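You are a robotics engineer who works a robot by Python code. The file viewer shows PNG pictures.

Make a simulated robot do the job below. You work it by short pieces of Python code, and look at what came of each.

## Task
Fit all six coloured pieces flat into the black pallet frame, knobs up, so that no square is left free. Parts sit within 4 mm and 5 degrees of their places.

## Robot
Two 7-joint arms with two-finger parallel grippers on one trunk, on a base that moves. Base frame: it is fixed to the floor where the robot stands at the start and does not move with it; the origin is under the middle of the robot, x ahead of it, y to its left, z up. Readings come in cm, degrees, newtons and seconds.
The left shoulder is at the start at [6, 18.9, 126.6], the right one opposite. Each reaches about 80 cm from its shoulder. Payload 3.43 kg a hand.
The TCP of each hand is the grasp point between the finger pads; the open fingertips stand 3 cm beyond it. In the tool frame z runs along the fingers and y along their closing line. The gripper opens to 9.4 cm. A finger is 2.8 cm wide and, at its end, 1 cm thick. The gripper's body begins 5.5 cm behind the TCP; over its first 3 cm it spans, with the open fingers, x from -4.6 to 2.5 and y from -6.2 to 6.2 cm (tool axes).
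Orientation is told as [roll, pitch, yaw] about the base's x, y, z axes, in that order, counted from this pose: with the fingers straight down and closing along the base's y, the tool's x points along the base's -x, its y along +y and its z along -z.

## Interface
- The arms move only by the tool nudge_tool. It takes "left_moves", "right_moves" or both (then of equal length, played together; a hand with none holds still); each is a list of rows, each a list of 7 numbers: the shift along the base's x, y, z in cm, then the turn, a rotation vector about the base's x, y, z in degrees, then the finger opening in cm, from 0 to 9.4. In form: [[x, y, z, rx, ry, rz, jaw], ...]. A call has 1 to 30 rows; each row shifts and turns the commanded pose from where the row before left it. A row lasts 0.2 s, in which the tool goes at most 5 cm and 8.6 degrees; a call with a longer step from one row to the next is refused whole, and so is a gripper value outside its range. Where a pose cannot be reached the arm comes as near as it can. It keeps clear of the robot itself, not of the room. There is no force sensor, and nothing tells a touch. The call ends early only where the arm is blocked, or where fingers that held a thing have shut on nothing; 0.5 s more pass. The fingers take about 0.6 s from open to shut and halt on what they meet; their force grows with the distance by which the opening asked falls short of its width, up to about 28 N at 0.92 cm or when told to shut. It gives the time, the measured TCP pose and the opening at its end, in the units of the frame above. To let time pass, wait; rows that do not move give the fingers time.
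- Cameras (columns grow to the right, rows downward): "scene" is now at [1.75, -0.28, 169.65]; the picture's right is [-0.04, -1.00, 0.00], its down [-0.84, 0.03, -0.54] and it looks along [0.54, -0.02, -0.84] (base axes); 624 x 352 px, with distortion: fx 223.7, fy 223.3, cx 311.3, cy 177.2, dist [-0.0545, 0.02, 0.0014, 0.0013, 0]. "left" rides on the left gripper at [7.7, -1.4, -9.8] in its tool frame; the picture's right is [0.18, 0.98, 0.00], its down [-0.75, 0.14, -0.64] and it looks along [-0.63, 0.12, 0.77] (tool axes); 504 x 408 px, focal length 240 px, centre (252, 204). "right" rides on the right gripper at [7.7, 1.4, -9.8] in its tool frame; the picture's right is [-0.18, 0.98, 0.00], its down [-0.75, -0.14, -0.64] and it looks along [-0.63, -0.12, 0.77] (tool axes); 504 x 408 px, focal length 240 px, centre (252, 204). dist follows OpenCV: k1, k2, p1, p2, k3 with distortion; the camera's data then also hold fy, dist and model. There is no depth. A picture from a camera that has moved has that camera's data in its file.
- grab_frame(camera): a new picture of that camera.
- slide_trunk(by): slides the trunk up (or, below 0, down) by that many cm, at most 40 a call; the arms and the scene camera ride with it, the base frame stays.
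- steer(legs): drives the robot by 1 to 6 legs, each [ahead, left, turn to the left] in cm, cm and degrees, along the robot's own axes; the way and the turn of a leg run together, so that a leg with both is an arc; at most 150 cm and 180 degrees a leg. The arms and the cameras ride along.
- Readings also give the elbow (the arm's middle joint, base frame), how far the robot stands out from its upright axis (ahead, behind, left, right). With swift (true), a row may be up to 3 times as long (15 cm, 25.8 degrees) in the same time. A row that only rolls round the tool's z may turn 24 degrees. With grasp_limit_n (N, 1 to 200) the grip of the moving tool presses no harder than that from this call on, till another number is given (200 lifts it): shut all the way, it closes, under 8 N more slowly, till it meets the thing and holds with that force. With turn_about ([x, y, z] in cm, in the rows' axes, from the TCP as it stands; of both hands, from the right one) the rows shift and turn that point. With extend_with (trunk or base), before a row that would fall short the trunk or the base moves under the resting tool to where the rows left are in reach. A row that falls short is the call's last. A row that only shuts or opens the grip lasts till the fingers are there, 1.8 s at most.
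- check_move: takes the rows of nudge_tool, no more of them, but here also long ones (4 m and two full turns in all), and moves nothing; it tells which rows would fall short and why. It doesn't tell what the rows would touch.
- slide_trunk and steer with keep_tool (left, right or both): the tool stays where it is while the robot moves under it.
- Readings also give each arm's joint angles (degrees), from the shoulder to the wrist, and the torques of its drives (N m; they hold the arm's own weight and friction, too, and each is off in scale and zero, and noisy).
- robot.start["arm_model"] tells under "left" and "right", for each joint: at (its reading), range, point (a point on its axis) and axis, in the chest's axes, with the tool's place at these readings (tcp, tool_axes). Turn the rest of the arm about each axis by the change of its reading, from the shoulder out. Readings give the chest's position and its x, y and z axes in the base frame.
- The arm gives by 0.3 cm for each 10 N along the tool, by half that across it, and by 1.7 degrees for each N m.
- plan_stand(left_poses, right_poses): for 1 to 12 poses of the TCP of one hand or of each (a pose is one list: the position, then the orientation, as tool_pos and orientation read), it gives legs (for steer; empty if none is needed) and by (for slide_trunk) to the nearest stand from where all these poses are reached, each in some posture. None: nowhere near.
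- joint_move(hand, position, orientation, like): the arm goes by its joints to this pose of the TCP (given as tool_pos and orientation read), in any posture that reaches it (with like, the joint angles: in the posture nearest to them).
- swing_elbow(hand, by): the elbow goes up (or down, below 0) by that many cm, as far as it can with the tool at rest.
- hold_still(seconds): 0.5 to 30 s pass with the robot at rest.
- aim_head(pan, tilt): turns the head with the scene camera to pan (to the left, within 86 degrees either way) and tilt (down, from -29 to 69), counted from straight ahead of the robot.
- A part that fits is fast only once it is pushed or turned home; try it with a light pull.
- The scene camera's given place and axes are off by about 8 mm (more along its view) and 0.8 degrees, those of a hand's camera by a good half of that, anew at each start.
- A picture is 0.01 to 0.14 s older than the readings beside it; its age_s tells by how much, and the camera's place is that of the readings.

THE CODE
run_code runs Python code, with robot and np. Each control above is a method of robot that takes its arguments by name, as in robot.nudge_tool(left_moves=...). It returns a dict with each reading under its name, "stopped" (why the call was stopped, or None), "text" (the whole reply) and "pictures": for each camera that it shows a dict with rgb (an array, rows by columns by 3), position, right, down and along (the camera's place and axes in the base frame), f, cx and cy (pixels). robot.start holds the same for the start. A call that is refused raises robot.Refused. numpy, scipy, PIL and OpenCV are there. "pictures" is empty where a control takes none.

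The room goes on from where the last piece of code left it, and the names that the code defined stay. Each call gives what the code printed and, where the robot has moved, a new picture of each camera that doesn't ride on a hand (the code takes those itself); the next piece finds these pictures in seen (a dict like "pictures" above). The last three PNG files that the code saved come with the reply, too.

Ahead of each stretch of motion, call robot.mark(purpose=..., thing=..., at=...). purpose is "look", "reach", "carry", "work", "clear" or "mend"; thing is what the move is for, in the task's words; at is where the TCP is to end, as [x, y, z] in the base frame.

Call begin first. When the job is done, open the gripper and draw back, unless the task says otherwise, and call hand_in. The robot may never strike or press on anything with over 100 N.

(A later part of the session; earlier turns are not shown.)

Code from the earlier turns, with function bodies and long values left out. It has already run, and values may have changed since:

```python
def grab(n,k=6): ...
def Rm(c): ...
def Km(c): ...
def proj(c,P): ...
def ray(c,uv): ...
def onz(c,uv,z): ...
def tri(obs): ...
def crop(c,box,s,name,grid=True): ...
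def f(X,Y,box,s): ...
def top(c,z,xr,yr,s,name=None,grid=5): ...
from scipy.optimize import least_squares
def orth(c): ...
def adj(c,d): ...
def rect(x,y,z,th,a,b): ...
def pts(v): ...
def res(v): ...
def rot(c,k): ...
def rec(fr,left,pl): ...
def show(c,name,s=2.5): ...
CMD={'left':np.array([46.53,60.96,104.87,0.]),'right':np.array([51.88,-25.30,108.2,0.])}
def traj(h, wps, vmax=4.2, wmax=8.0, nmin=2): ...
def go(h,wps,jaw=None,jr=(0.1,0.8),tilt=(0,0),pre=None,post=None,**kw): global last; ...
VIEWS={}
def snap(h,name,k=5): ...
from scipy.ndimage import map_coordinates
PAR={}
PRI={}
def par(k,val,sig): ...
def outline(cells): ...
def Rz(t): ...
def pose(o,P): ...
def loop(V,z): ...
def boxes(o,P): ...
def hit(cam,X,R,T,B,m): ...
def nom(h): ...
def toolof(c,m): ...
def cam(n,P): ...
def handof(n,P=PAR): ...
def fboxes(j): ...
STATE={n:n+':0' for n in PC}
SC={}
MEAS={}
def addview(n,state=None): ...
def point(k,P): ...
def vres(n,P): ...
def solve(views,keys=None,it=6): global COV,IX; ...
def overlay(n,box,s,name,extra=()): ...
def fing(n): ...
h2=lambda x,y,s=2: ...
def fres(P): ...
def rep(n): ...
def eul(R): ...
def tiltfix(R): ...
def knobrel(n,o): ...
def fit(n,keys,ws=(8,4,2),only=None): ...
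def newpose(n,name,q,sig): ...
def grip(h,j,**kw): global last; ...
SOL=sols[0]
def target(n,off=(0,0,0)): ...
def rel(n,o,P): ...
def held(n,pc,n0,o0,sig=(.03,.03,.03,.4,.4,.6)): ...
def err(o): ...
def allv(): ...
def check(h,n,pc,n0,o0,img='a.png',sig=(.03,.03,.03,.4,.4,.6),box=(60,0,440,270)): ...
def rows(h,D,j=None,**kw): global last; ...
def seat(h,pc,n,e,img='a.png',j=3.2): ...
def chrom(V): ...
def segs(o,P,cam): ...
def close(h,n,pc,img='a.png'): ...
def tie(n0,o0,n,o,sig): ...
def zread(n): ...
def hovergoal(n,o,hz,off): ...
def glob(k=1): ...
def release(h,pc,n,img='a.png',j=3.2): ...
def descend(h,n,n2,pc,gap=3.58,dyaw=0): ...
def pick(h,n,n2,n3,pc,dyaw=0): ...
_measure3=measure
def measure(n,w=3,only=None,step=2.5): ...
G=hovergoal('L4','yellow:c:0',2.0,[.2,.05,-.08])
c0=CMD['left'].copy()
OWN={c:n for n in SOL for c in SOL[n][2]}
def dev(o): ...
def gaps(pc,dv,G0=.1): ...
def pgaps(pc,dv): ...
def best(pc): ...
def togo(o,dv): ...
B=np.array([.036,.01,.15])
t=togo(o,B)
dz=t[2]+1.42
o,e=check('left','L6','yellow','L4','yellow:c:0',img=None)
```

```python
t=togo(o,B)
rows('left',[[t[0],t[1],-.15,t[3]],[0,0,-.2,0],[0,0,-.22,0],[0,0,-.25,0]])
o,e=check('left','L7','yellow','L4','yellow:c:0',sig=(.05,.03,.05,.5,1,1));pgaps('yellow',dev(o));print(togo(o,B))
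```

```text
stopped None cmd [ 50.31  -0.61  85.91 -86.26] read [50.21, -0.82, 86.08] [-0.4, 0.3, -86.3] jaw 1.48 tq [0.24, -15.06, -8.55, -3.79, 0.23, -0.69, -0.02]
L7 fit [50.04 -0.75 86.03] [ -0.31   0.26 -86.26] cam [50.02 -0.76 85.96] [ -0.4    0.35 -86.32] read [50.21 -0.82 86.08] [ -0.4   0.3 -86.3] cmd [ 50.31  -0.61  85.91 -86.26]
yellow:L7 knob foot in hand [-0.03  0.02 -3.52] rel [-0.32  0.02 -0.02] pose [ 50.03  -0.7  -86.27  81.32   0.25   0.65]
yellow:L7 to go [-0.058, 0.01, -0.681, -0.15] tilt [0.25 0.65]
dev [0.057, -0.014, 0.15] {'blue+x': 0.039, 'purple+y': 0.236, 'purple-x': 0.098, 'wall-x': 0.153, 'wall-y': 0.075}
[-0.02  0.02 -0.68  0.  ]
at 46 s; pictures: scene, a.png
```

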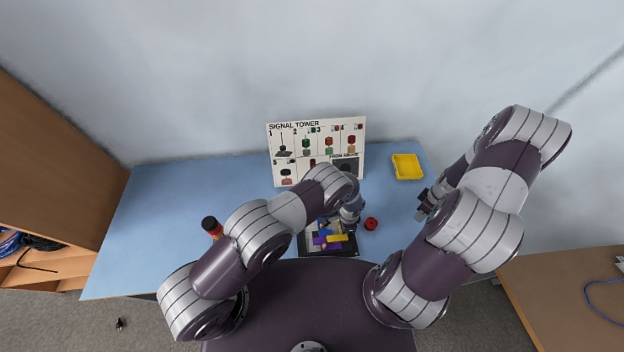

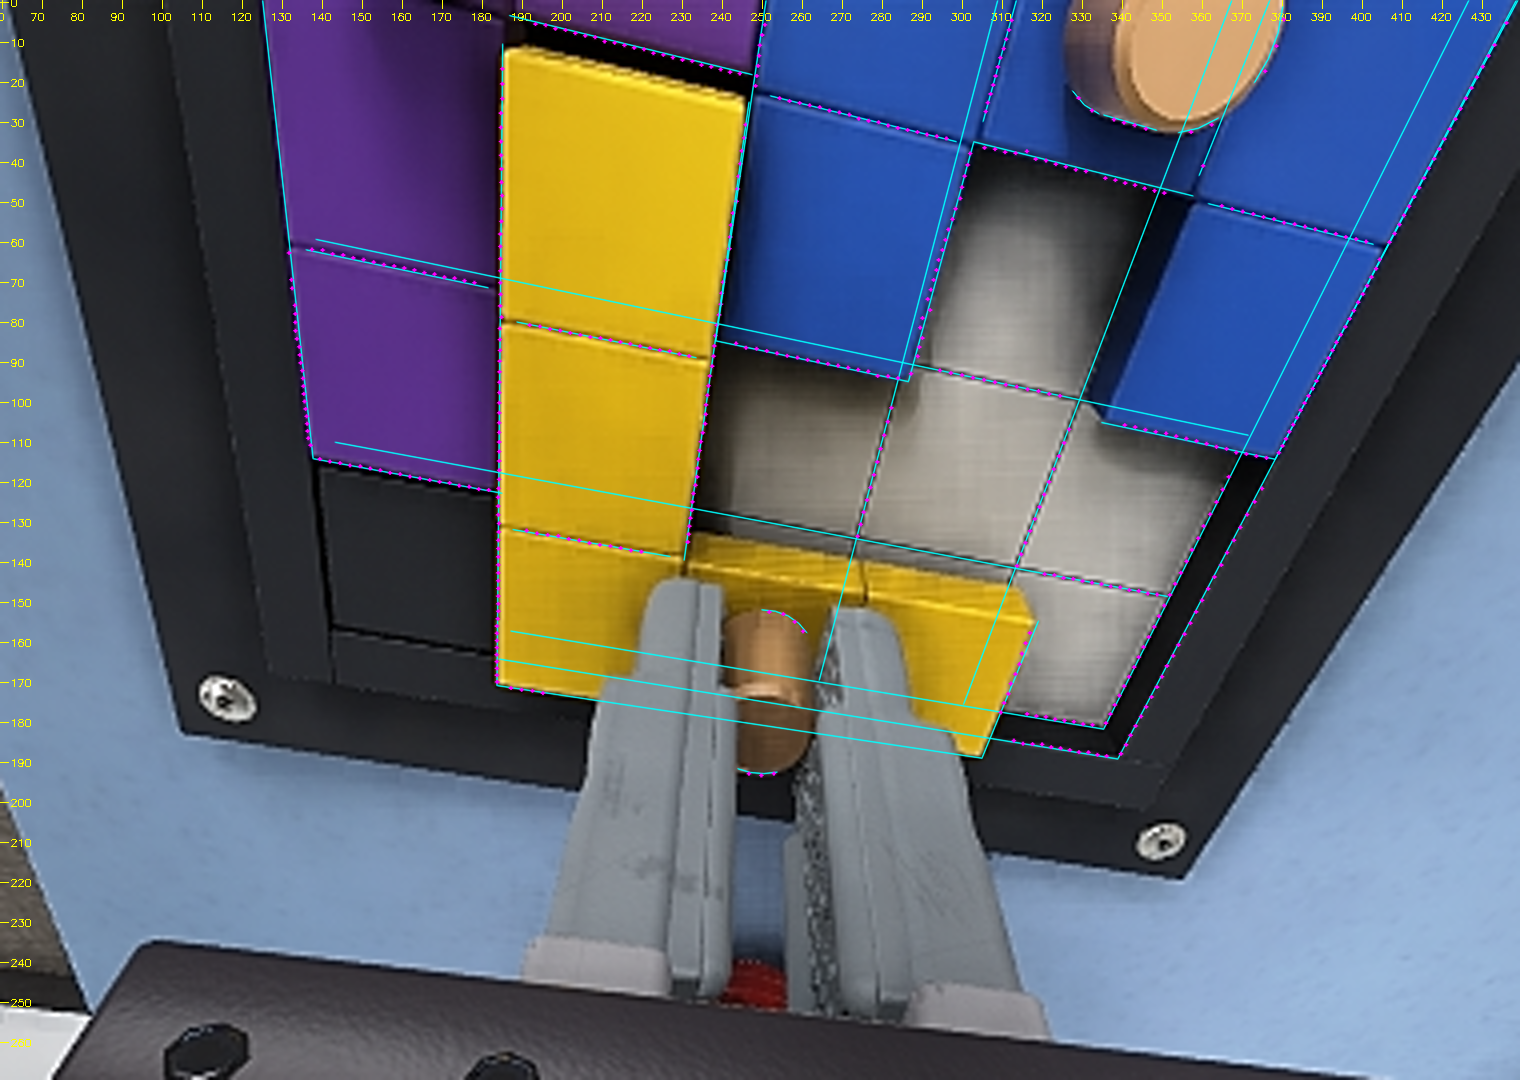

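```python
rows('left',[[-.05,0,-.2,0],[0,0,-.25,0],[0,0,-.2,0]])
o,e=check('left','L8','yellow','L4','yellow:c:0',sig=(.05,.03,.05,.5,1,1));pgaps('yellow',dev(o));print(togo(o,B))
```

```text
stopped None cmd [ 50.26  -0.61  85.26 -86.26] read [50.08, -0.74, 85.48] [-0.1, 0.1, -86.2] jaw 1.48 tq [0.17, -14.67, -8.32, -2.75, 0.15, -0.16, -0.12]
L8 fit [50.07 -0.72 85.4 ] [ -0.09   0.04 -86.12] cam [50.02 -0.58 85.37] [ -0.18   0.18 -86.14] read [50.08 -0.74 85.48] [ -0.1   0.1 -86.2] cmd [ 50.26  -0.61  85.26 -86.26]
yellow:L8 knob foot in hand [-0.02  0.02 -3.53] rel [-0.27 -0.05 -0.06] pose [ 50.07  -0.7  -86.18  80.68  -0.03   0.37]
yellow:L8 to go [-0.095, 0.011, -0.039, -0.247] tilt [-0.03  0.37]
dev [0.095, -0.017, 0.247] {'blue+x': 0.009, 'purple+y': 0.242, 'purple-x': 0.124, 'wall-x': 0.188, 'wall-y': 0.065}
[-0.06  0.02 -0.04 -0.1 ]
at 47 s; pictures: scene, a.png
```

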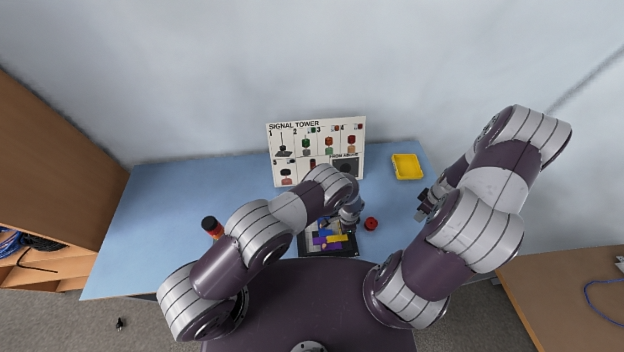

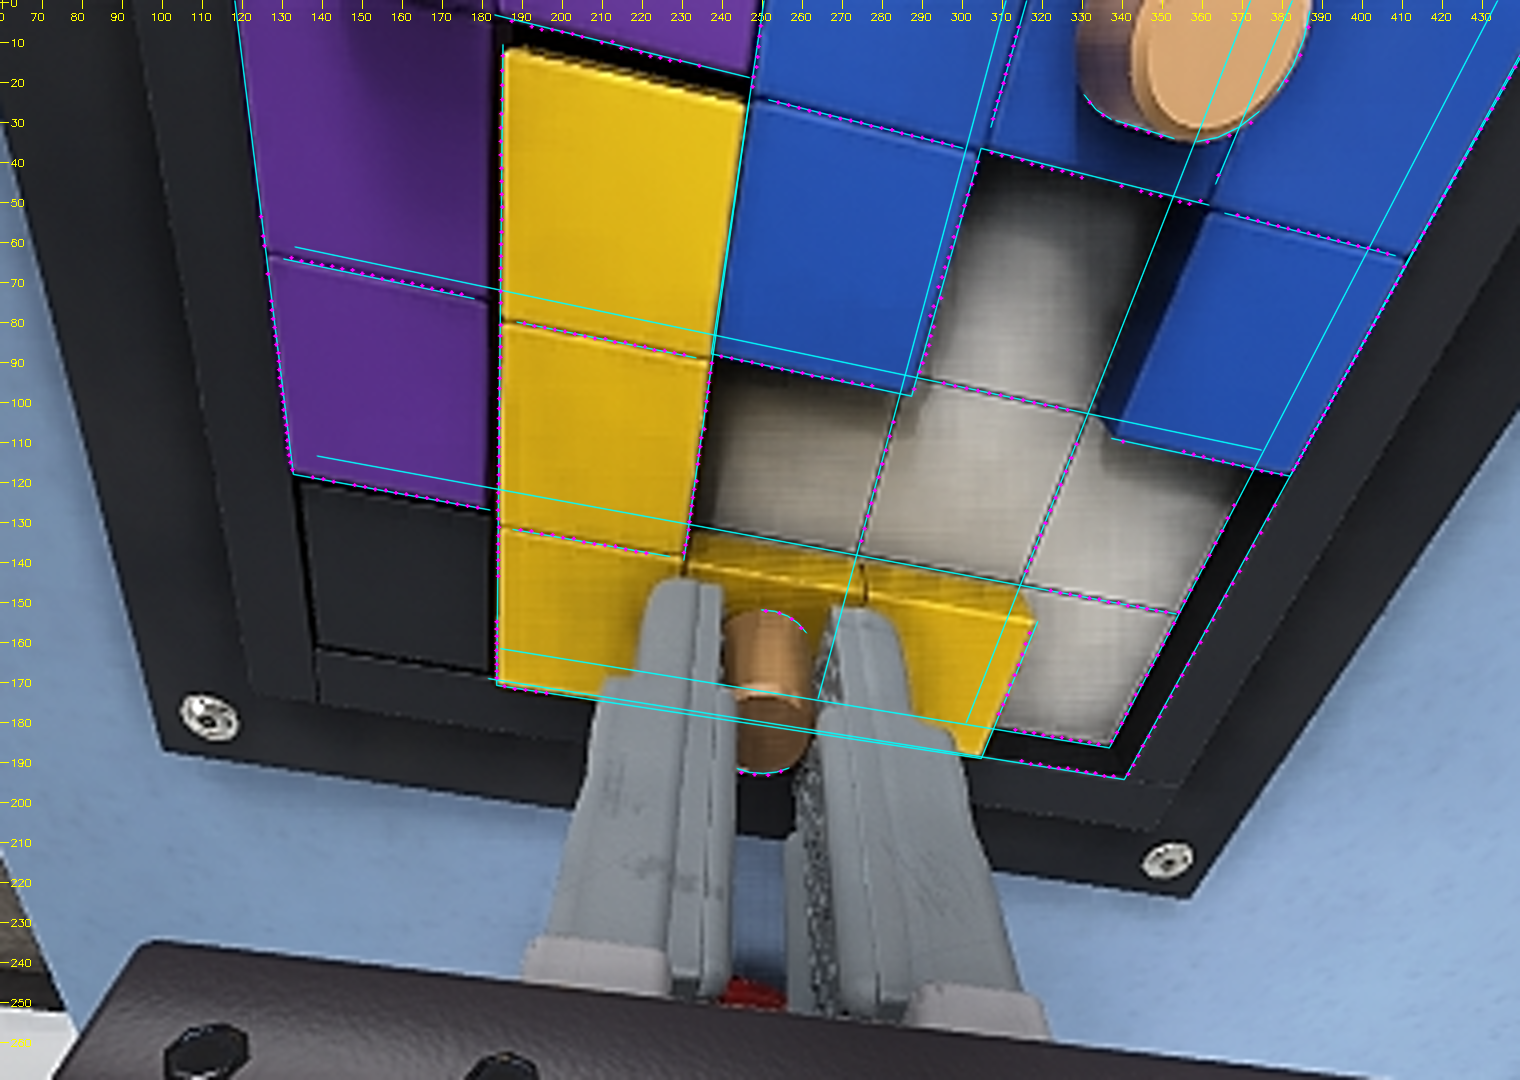

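```python
rows('left',[[-.1,0,0,-.15]])
o,e=check('left','L9','yellow','L4','yellow:c:0',sig=(.05,.03,.05,.5,1,1),img=None);pgaps('yellow',dev(o))
if dev(o)[0]<.05 and dev(o)[1]<.05: release('left','yellow','L10')
```

```text
stopped None cmd [ 50.16  -0.61  85.26 -86.41] read [50.0, -0.76, 85.49] [-0.1, 0.1, -86.2] jaw 1.48 tq [-0.39, -14.99, -8.07, -2.57, 0.12, -0.14, -0.06]
L9 fit [49.96 -0.72 85.36] [ -0.07   0.11 -86.04] cam [50.   -0.78 85.33] [ -0.13   0.19 -86.06] read [50.   -0.76 85.49] [ -0.1   0.1 -86.2] cmd [ 50.16  -0.61  85.26 -86.41]
yellow:L9 knob foot in hand [-0.02  0.02 -3.53] rel [-0.26 -0.15 -0.  ] pose [ 49.97  -0.69 -86.04  80.65  -0.07   0.32]
yellow:L9 to go [0.001, 0.004, -0.004, -0.383] tilt [-0.07  0.32]
dev [-0.001, -0.004, 0.383] {'blue+x': 0.114, 'purple+y': 0.232, 'purple-x': 0.012, 'wall-x': 0.09, 'wall-y': 0.068}
stopped None [49.99, -0.75, 85.5] [-0.2, 0.1, -86.8] jaw 3.17 47.9
L10 fit [49.95 -0.71 85.37] [ -0.16   0.17 -86.57] cam [49.94 -0.75 85.36] [ -0.2    0.25 -86.59] read [49.99 -0.75 85.5 ] [ -0.2   0.1 -86.8] cmd [ 50.16  -0.61  85.26 -86.41]
yellow:p knob foot in hand [-0.04  0.01 -3.54] rel [ 0.16 -0.17  0.04] pose [ 49.96  -0.66 -86.53]
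yellow:p to go [0.014, -0.028, 0.0, 0.103] tilt [-0. -0.]
at 48 s; pictures: scene, a.png
```

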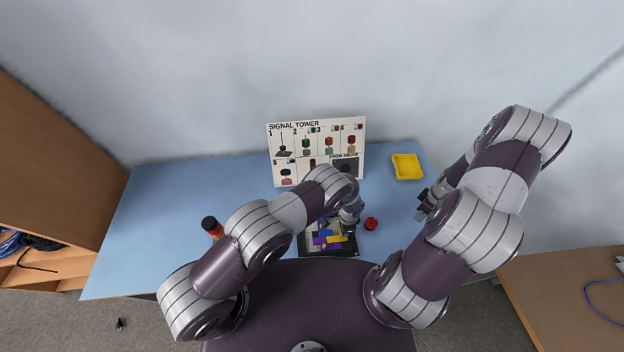

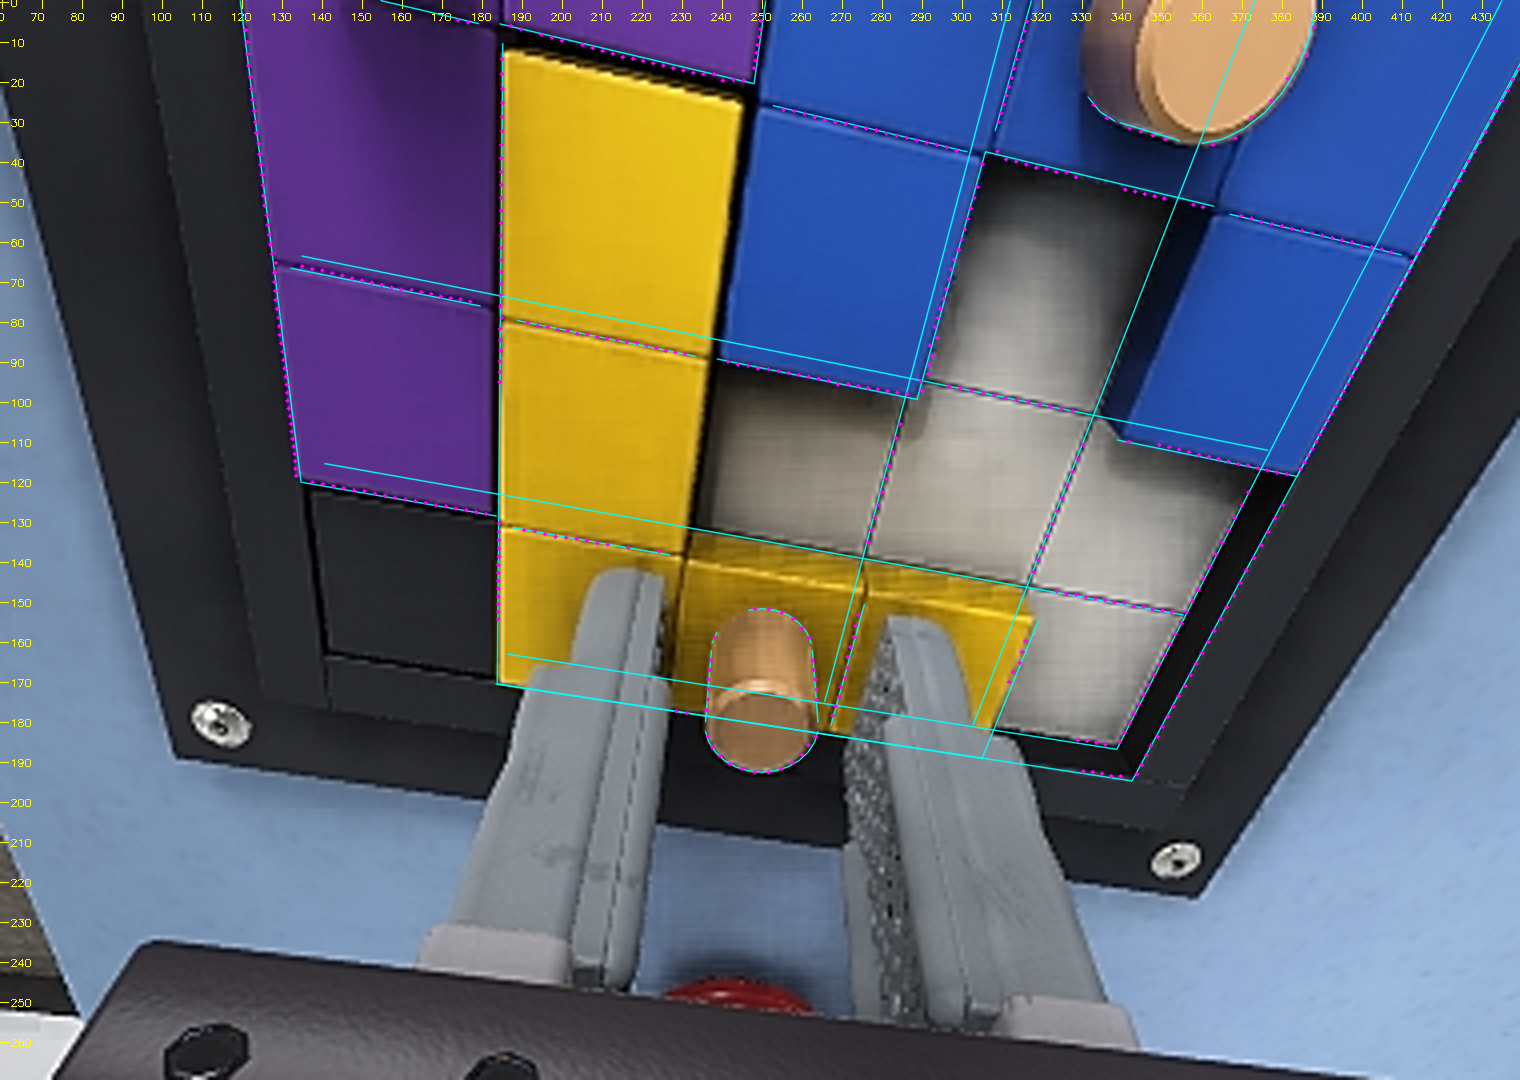

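```python
c=snap('right','Rx');show(c,'a.png');S3=snap('scene','S3');crop(S3,(190,150,400,290),8,'b.png');
print(PAR['green:0'],PAR['tow'],PAR['orange:0'],PAR['red:0'])
```

```text
[ 59.59  40.46 -10.39] [48.05 46.32 80.85  3.46  3.91  4.9 ] [49.16 29.23 11.9 ] [65.9  21.05 19.46]
at 48 s; pictures: a.png, b.png
```

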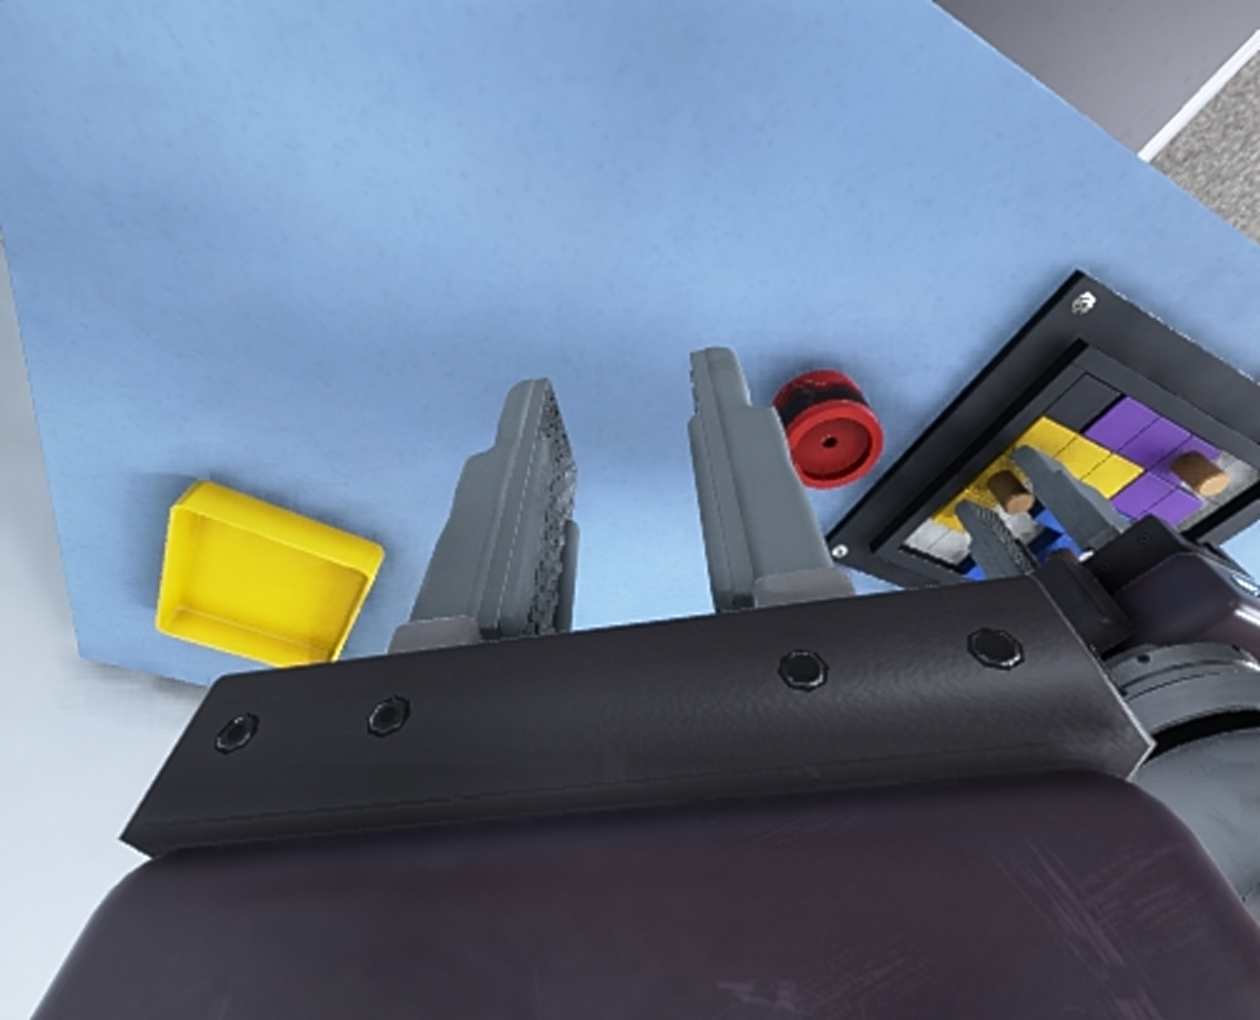

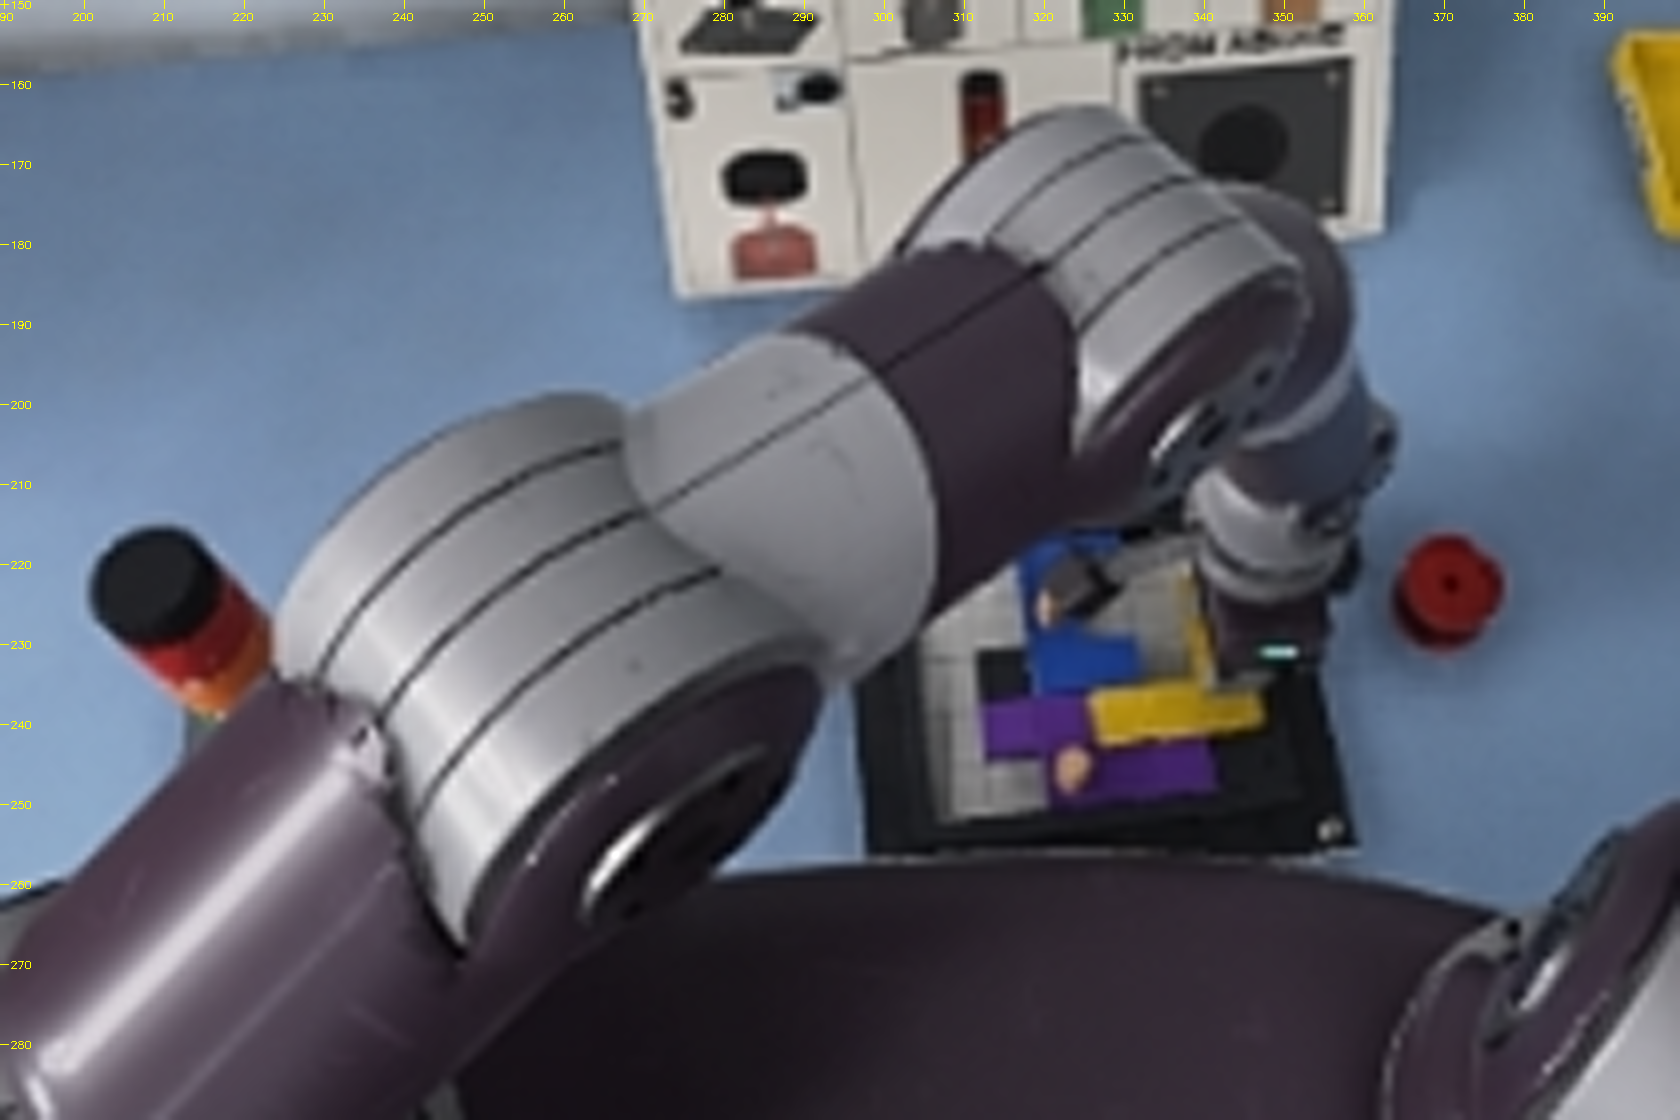

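```python
q=PAR['green:0'];c0=CMD['left'].copy()
robot.mark(purpose='reach',thing='green piece',at=[q[0],q[1],84.6])
go('left',[c0+[0,0,3.2,0],[52.5,4,91.5,-70],[59,30,92,3],[q[0]+.2,q[1]-1,90.3,14],[q[0]+.25,q[1]+.1,88.0,15]],jaw=4.0,jr=(.2,.25))
snap('left','L11');addview('L11');fit('L11',['v_L11','green:0'],only=['green:0'],ws=(10,6,3,2));rep('L11');d=knobrel('L11','green:0');print(d)
overlay('L11',(60,0,504,300),3,'a.png')
```

```text
18 rows; stopped None cmd [59.84 40.56 88.   15.  ] read [59.63, 40.48, 88.06] [0.0, 0.0, 15.0] jaw 4.0 j [10.6, 52.3, 30.7, 86.4, 0.3, 10.6, 4.2] chest [17.08, 14.92, 126.31]
L11 fit [59.55 40.58 88.03] [ 0.06  0.05 14.93] cam [59.55 40.57 88.03] [ 0.04  0.06 14.93] read [59.63 40.48 88.06] [ 0.  0. 15.] cmd [59.84 40.56 88.   15.  ]
green:0 knob foot in hand [ 0.17 -0.05 -7.01] rel [ -0.04  -0.07 -25.85] pose [ 59.72  40.58 -10.93]
[ 0.17  0.   -7.01]
at 52 s; pictures: scene, a.png
```

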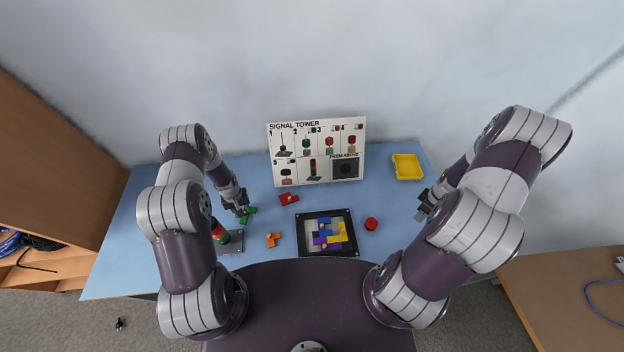

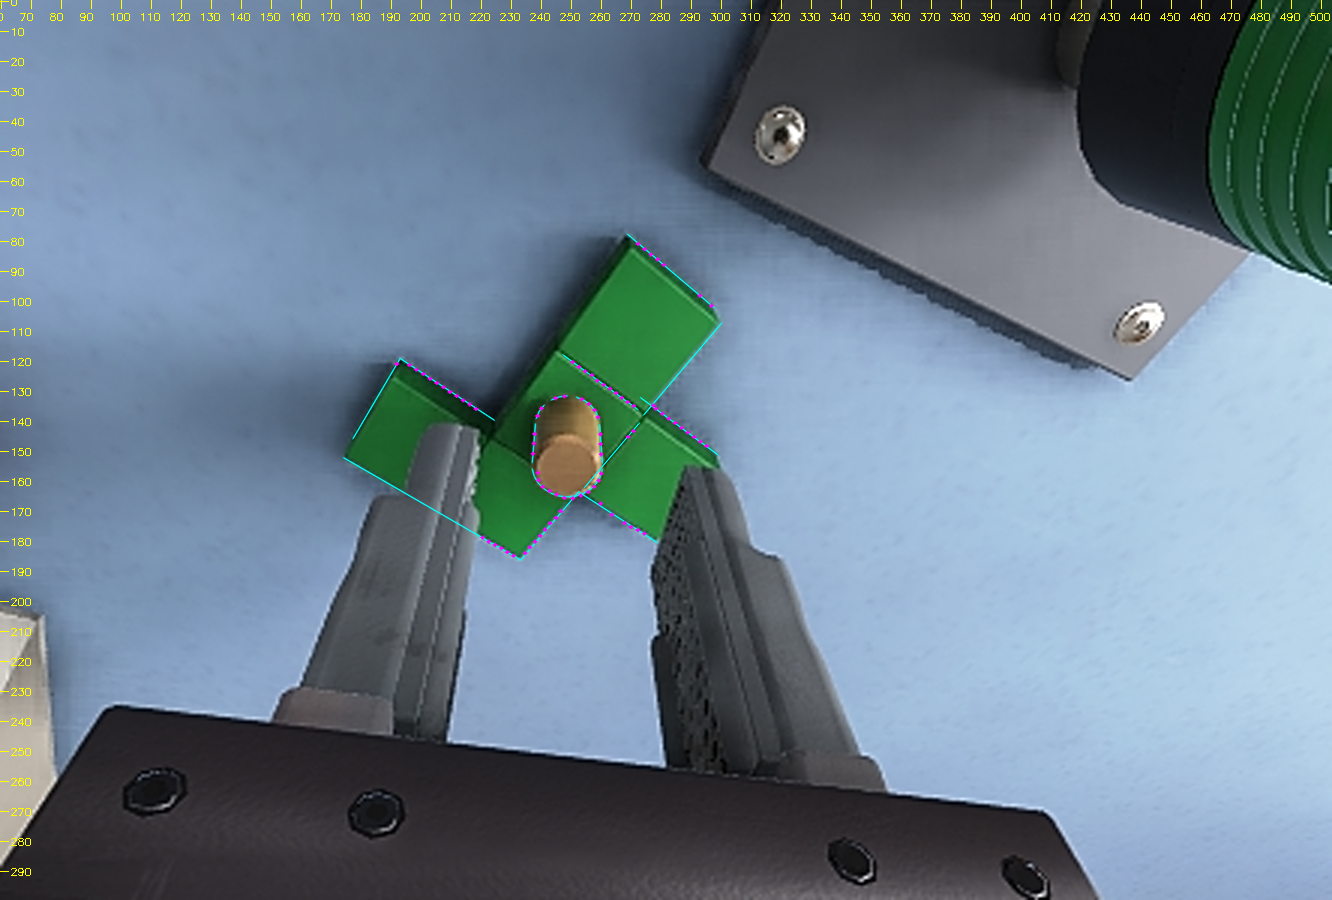

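```python
_m3=_measure3
def _measure3(n,w=3,only=None,step=2.5):
    if w>2 or VIEWS[n]['hand']=='scene': return _m3(n,w,only,step)
    L=[o for o in (only or SC[n]) if o!='pal']
    _m3(n,2.25,L,step);C={o:MEAS[n][o] for o in L if o in MEAS[n]}
    _m3(n,w,only,step);Y=VIEWS[n]['rgb']@np.array([.299,.587,.114])
    for o,(I,F,U,N) in C.items():
        if o not in MEAS[n]:continue
        have=set(zip(MEAS[n][o][0],np.round(MEAS[n][o][1],6)));U=U+N*.4
        y=np.array([map_coordinates(Y,(U+N*s).T[::-1],order=1,mode='nearest') for s in(-2,-1,0,1,2)])
        k=np.array([(i,round(f_,6)) not in have for i,f_ in zip(I,F)])&(y.min(0)>40)&(np.abs(y[0]-y[-1])<.3*y.mean(0))
        MEAS[n][o]=tuple(np.concatenate([a,b[k]]) for a,b in zip(MEAS[n][o],(I,F,U,N)))
pick('left','L11','L12','L13','green')
```

```text
green:0 knob foot in hand [ 0.17 -0.05 -7.01] rel [ -0.04  -0.07 -25.85] pose [ 59.72  40.58 -10.93]
5 rows; stopped None cmd [60.01 40.56 84.57 15.  ] read [59.78, 40.44, 84.76] [0.1, -0.1, 14.9] jaw 4.0 j [10.3, 58.6, 30.6, 81.3, 0.0, 9.5, 4.6] chest [17.08, 14.92, 126.31]
L12 fit [59.87 40.4  84.71] [ 0.06  0.05 14.95] cam [59.86 40.39 84.64] [ 0.06  0.09 14.95] read [59.78 40.44 84.76] [ 0.1 -0.1 14.9] cmd [60.01 40.56 84.57 15.  ]
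green:b:0 knob foot in hand [-0.11  0.12 -3.69] rel [ -0.03  -0.07 -25.48] pose [ 59.73  40.49 -10.53]
samples 101
stopped None [59.74, 40.44, 84.76] [0.2, 0.2, 15.0] jaw 1.48 54.5
L13 fit [59.88 40.39 84.67] [ 0.15  0.24 14.98] cam [59.88 40.39 84.65] [ 0.17  0.25 14.98] read [59.74 40.44 84.76] [ 0.2  0.2 15. ] cmd [60.01 40.56 84.57 15.  ]
green:c:0 knob foot in hand [-0.07  0.02 -3.65] rel [ -0.04  -0.28 -25.34] pose [ 59.79  40.4  -10.36]
green:c:0 knob foot in hand [-0.06  0.02 -3.67] rel [ -0.06  -0.26 -25.34] pose [ 59.81  40.41 -10.36]
at 55 s; pictures: scene, a.png
```

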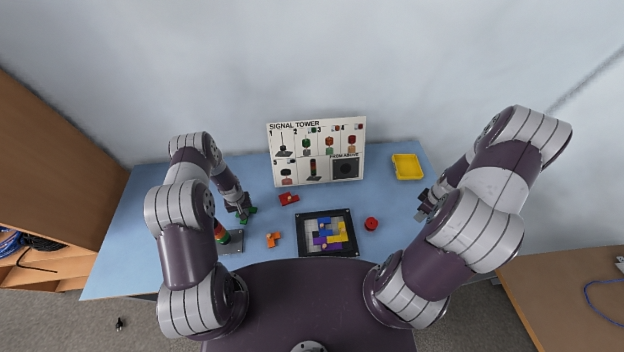

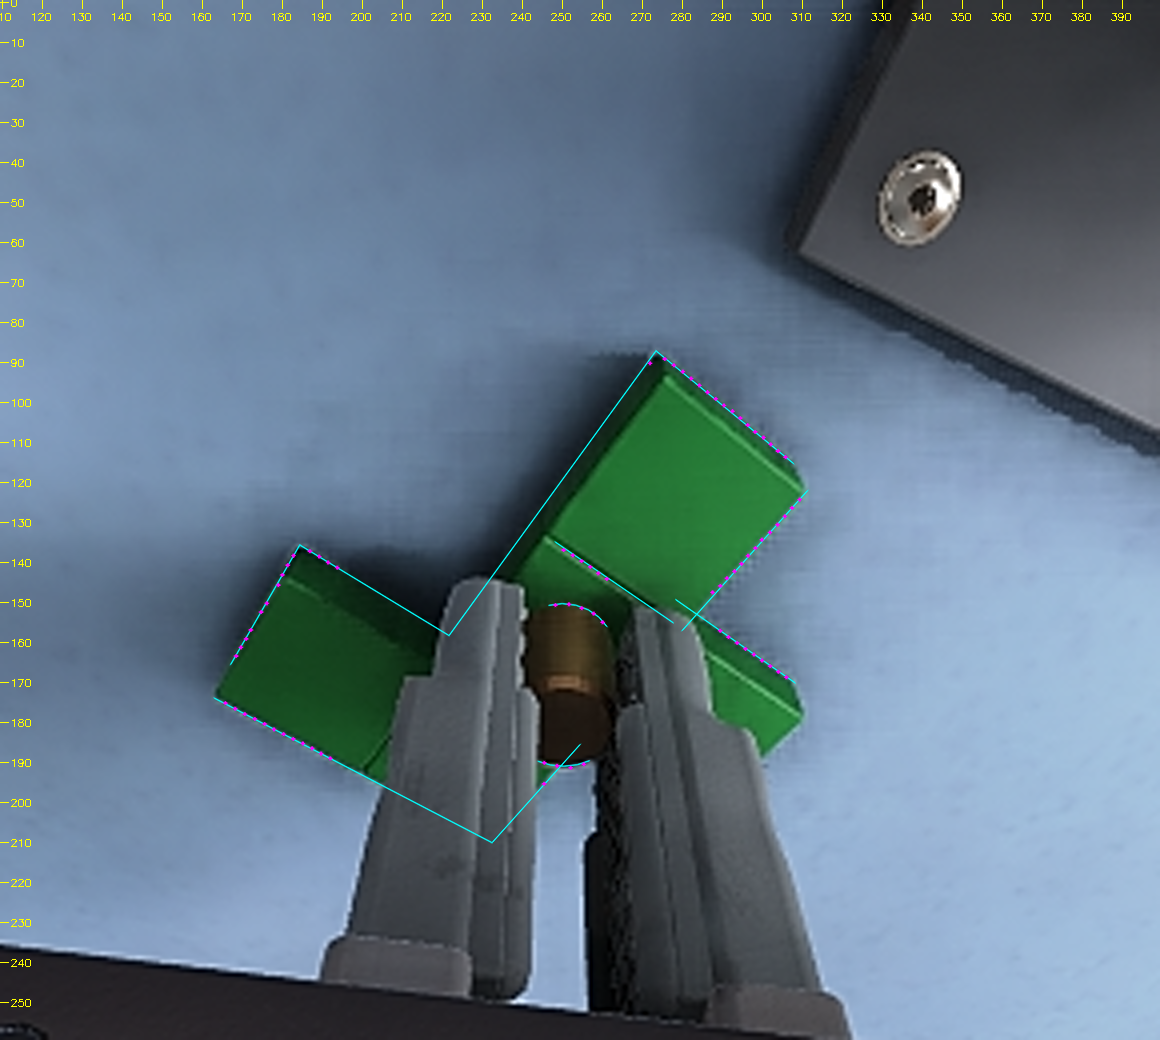

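```python
G=hovergoal('L13','green:c:0',3.8,[.25,.13,-.1]);print(G)
robot.mark(purpose='carry',thing='green piece',at=(G[:3]-[0,0,3.8]).tolist())
c0=CMD['left'].copy()
go('left',[c0+[0,0,2.5,0],c0+[0,-3.5,6,1.5],G+[1,5,1.7,-1.5],G])
o,e=check('left','L14','green','L13','green:c:0')
```

```text
[52.89  2.42 89.2  28.92]
13 rows; stopped None cmd [52.89  2.42 89.2  28.92] read [52.68, 2.45, 89.26] [0.1, 0.4, 28.7] jaw 1.48 j [-46.5, 59.4, 21.6, 77.6, 1.0, 21.5, 74.3] chest [17.17, 14.54, 126.71]
L14 fit [52.56  2.32 89.25] [ 0.19  0.35 28.91] cam [52.57  2.41 89.36] [ 0.04  0.47 28.72] read [52.68  2.45 89.26] [ 0.1  0.4 28.7] cmd [52.89  2.42 89.2  28.92]
green:L14 knob foot in hand [-0.04  0.04 -3.65] rel [ -0.15  -0.21 -25.6 ] pose [52.47  2.33  3.31 84.41 -0.14  0.18]
green:L14 to go [0.118, -0.045, -3.766, 0.268] tilt [-0.14  0.18]
at 58 s; pictures: scene, a.png
```

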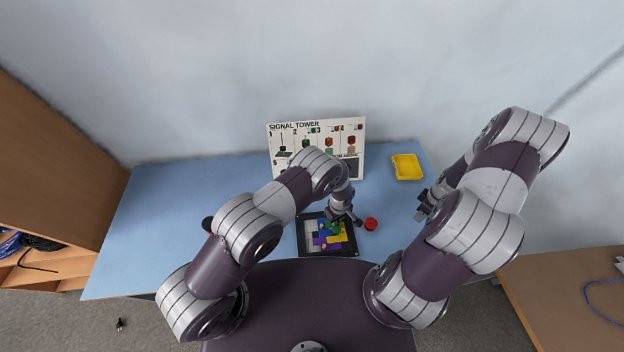

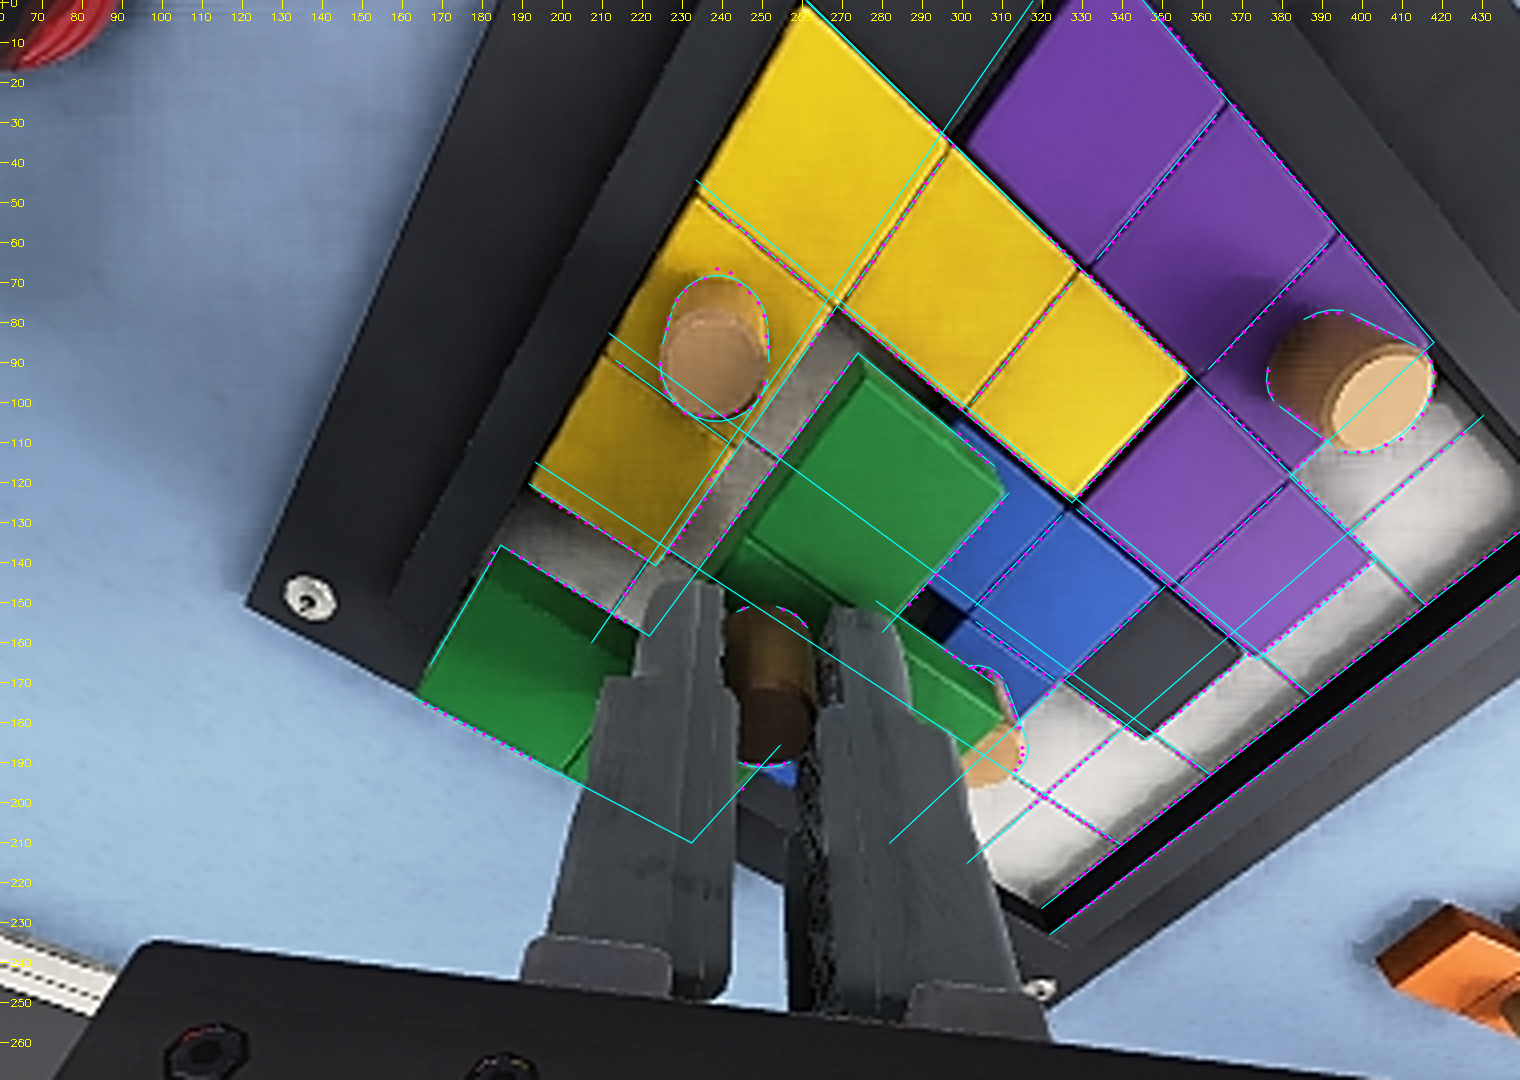

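```python
def renew(pc,tag,views):
    old=STATE[pc];new=pc+':'+tag+':p';q=PAR[old].copy()
    for n in views:
        m=MEAS[n].get(old);newpose(n,new,q,[.3,.3,2])
        if m is not None: MEAS[n][new]=m
    STATE[pc]=new
for pc in('purple','blue'): renew(pc,'2',['L8','L9','L10','L14'])
glob(2);knobrel('L14',o);B=best('green');pgaps('green',dev(o));t=togo(o,B);print(t)
go('left',[CMD['left']+[t[0],t[1],t[2]+1.42,t[3]]],vmax=1.0)
o,e=check('left','L15','green','L13','green:c:0');pgaps('green',dev(o));print(togo(o,B))
```

```text
dim [2.802, 0.035, 1.18, 0.808, 2.06, 79.861]
pal [49.546, 6.317, 3.531, 80.662, 0.983, 0.033]
blk [0.06]
m_right [0.044, 0.163, 0.018, 0.019, -0.173, -0.253]
m_left [-0.042, -0.049, -0.22, 0.275, -0.563, -0.195]
yellow:p to go [0.05, -0.02, 0.0, -0.14] tilt [-0. -0.]
blue:2:p to go [0.017, 0.008, 0.0, 0.081] tilt [-0. -0.]
purple:2:p to go [0.023, -0.121, 0.0, 0.262] tilt [-0. -0.]
green:L14 knob foot in hand [-0.07  0.03 -3.62] rel [ -0.13  -0.26 -25.59] pose [52.43  2.31  3.25 84.47 -0.28  0.19]
dev [-0.023, 0.007, -0.072] {'blue+x': 0.097, 'blue+y': 0.086, 'blue-x': 0.102, 'wall+x': 0.121, 'wall-y': 0.101, 'yellow-x': 0.117, 'yellow-y': 0.072}
dev [-0.169, 0.021, -0.279] {'blue+x': 0.229, 'blue+y': 0.057, 'blue-x': -0.038, 'wall+x': 0.262, 'wall-y': 0.101, 'yellow-x': -0.044, 'yellow-y': 0.081}
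[ 0.15 -0.01 -3.81  0.21]
5 rows; stopped None cmd [53.04  2.41 86.82 29.12] read [52.88, 2.25, 87.0] [0.1, 0.0, 29.3] jaw 1.48 j [-46.5, 63.7, 21.4, 74.1, 0.1, 20.7, 75.6] chest [17.18, 14.54, 126.71]
L15 fit [52.77  2.17 86.83] [ 0.03 -0.04 29.27] cam [52.74  2.23 86.76] [ 0.03 -0.03 29.23] read [52.88  2.25 87.  ] [ 0.1  0.  29.3] cmd [53.04  2.41 86.82 29.12]
green:L15 knob foot in hand [-0.06  0.04 -3.61] rel [ -0.18  -0.41 -25.52] pose [52.71  2.18  3.75 82.04 -0.1  -0.44]
green:L15 to go [-0.109, 0.113, -1.374, -0.218] tilt [-0.1  -0.44]
dev [0.101, -0.119, 0.218] {'blue+x': -0.02, 'blue+y': 0.191, 'blue-x': 0.205, 'wall+x': -0.017, 'wall-y': -0.014, 'yellow-x': 0.255, 'yellow-y': -0.055}
[-0.13  0.12 -1.37 -0.29]
at 59 s; pictures: scene, a.png
```

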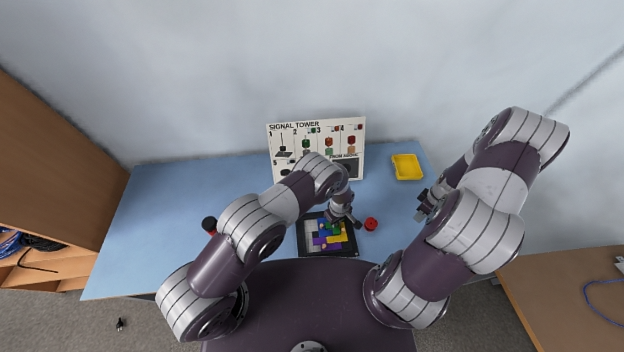

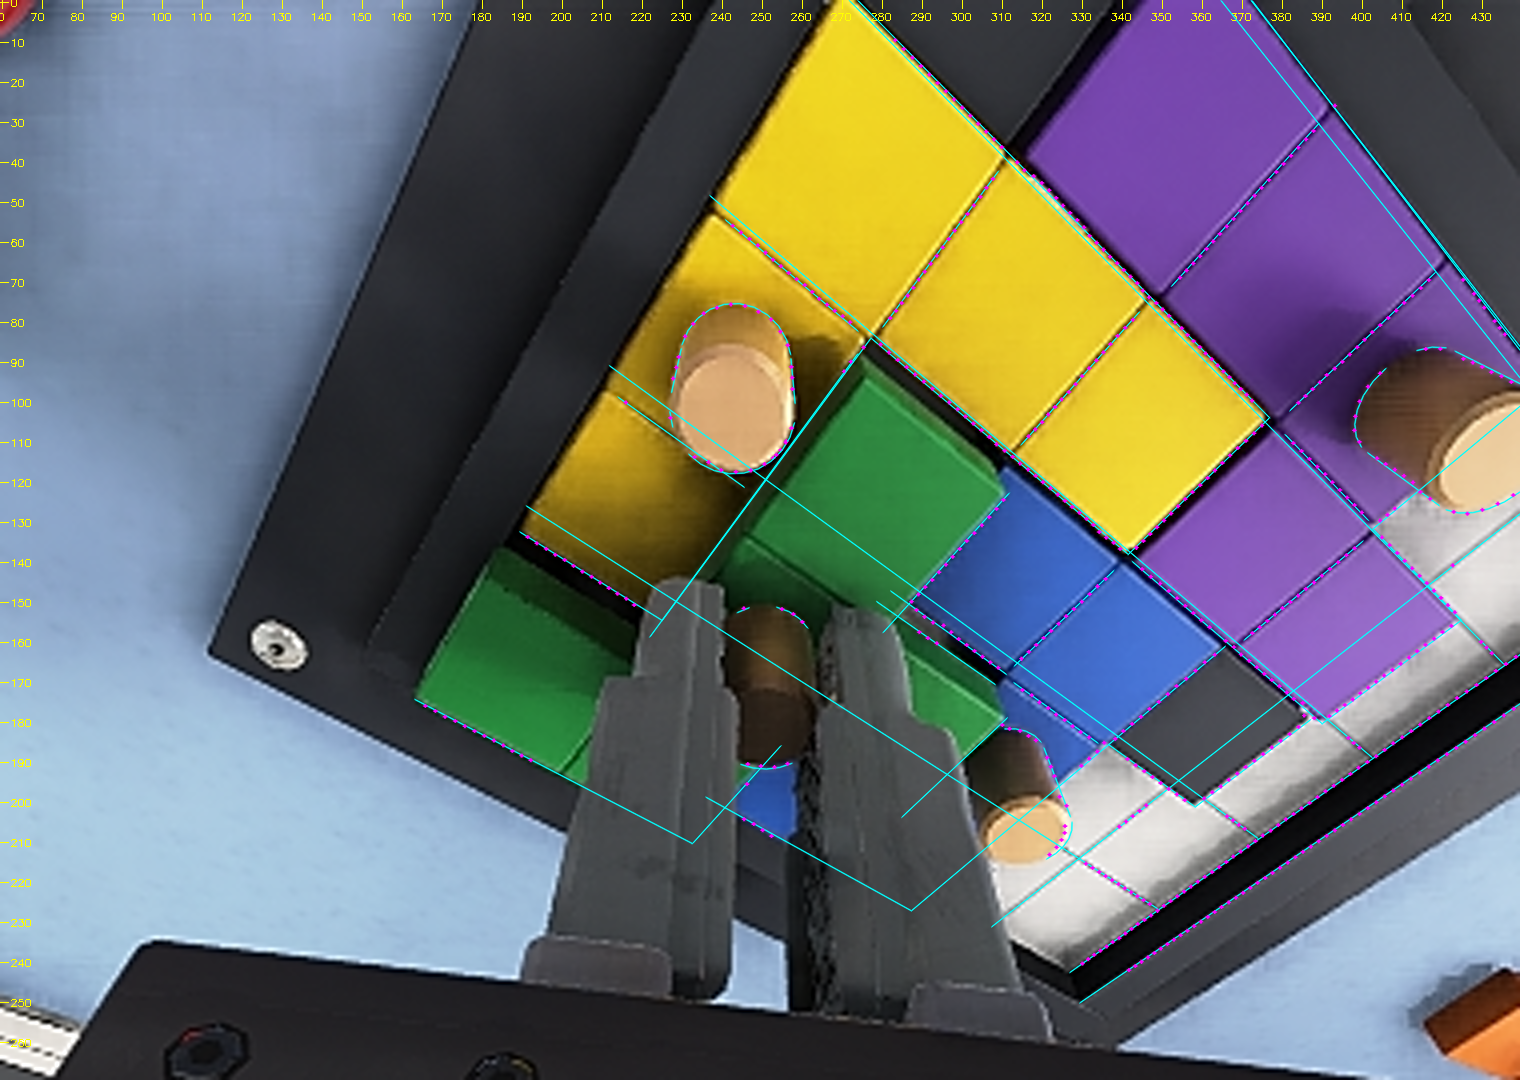

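```python
def totcost(): return {h:round(float(sum((vres(n,PAR)**2).sum() for n in allv() if VIEWS[n]['hand']==h)),1) for h in('left','right','scene')}
sd=solve(allv(),it=3);print(totcost());pgaps('green',dev(o))
for h in('left','right','scene'):
    k='m_'+h;PAR[k]=np.r_[PAR[k][:6],0,0,0,0];PRI[k]=(np.r_[np.zeros(8),[0,0] if h=='scene' else [-.5,-.5]],np.r_[PRI[k][1][:6],.3,.3,.7,.7])
def cam(n,P):
    c=VIEWS[n];m=P['m_'+c['hand']];q=adj(c,m[:6]+P['v_'+n]);q['f']=c['f']*(1+m[6]/100);q['cx']=c['cx']+m[8];q['cy']=c['cy']+m[9]
    if 'fy' in c:q['fy']=c['fy']*(1+m[6]/100)
    q['dist']=np.array(c.get('dist',np.zeros(5)))+[m[7]/100,0,0,0,0];return q
sd=solve(allv(),it=4);print(totcost(),sd['m_left'])
glob(1);knobrel('L15',o);B=best('green');pgaps('green',dev(o));t=togo(o,B);print(t)
```

```text
{'left': 445.4, 'right': 453.2, 'scene': 13.5}
dev [0.098, -0.119, 0.214] {'blue+x': -0.014, 'blue+y': 0.189, 'blue-x': 0.199, 'wall+x': -0.014, 'wall-y': -0.014, 'yellow-x': 0.251, 'yellow-y': -0.057}
{'left': 433.5, 'right': 441.4, 'scene': 13.9} [0.03 0.06 0.08 0.1  0.07 0.06 0.18 0.12 0.25 0.4 ]
dim [2.804, 0.036, 1.174, 0.806, 2.06, 79.939]
pal [49.535, 6.322, 3.541, 80.73, 0.984, 0.033]
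blk [0.062]
m_right [0.051, 0.184, 0.025, -0.048, -0.128, -0.231, -0.32, -0.091, -0.37, -0.575]
m_left [-0.059, -0.012, -0.236, 0.099, -0.569, -0.214, 0.001, -0.151, -0.501, -1.058]
yellow:p to go [0.049, -0.028, 0.0, -0.114] tilt [-0. -0.]
blue:2:p to go [0.012, 0.005, 0.0, 0.134] tilt [-0. -0.]
purple:2:p to go [0.018, -0.13, 0.0, 0.221] tilt [-0. -0.]
green:L15 knob foot in hand [-0.04  0.07 -3.55] rel [ -0.18  -0.41 -25.51] pose [52.7   2.19  3.77 82.11 -0.18 -0.41]
dev [-0.022, 0.01, -0.115] {'blue+x': 0.096, 'blue+y': 0.084, 'blue-x': 0.103, 'wall+x': 0.119, 'wall-y': 0.102, 'yellow-x': 0.114, 'yellow-y': 0.069}
dev [0.099, -0.108, 0.229] {'blue+x': -0.016, 'blue+y': 0.177, 'blue-x': 0.198, 'wall+x': -0.016, 'wall-y': -0.002, 'yellow-x': 0.249, 'yellow-y': -0.053}
[-0.13  0.11 -1.38 -0.34]
at 59 s; pictures: none, as the robot has not moved
```

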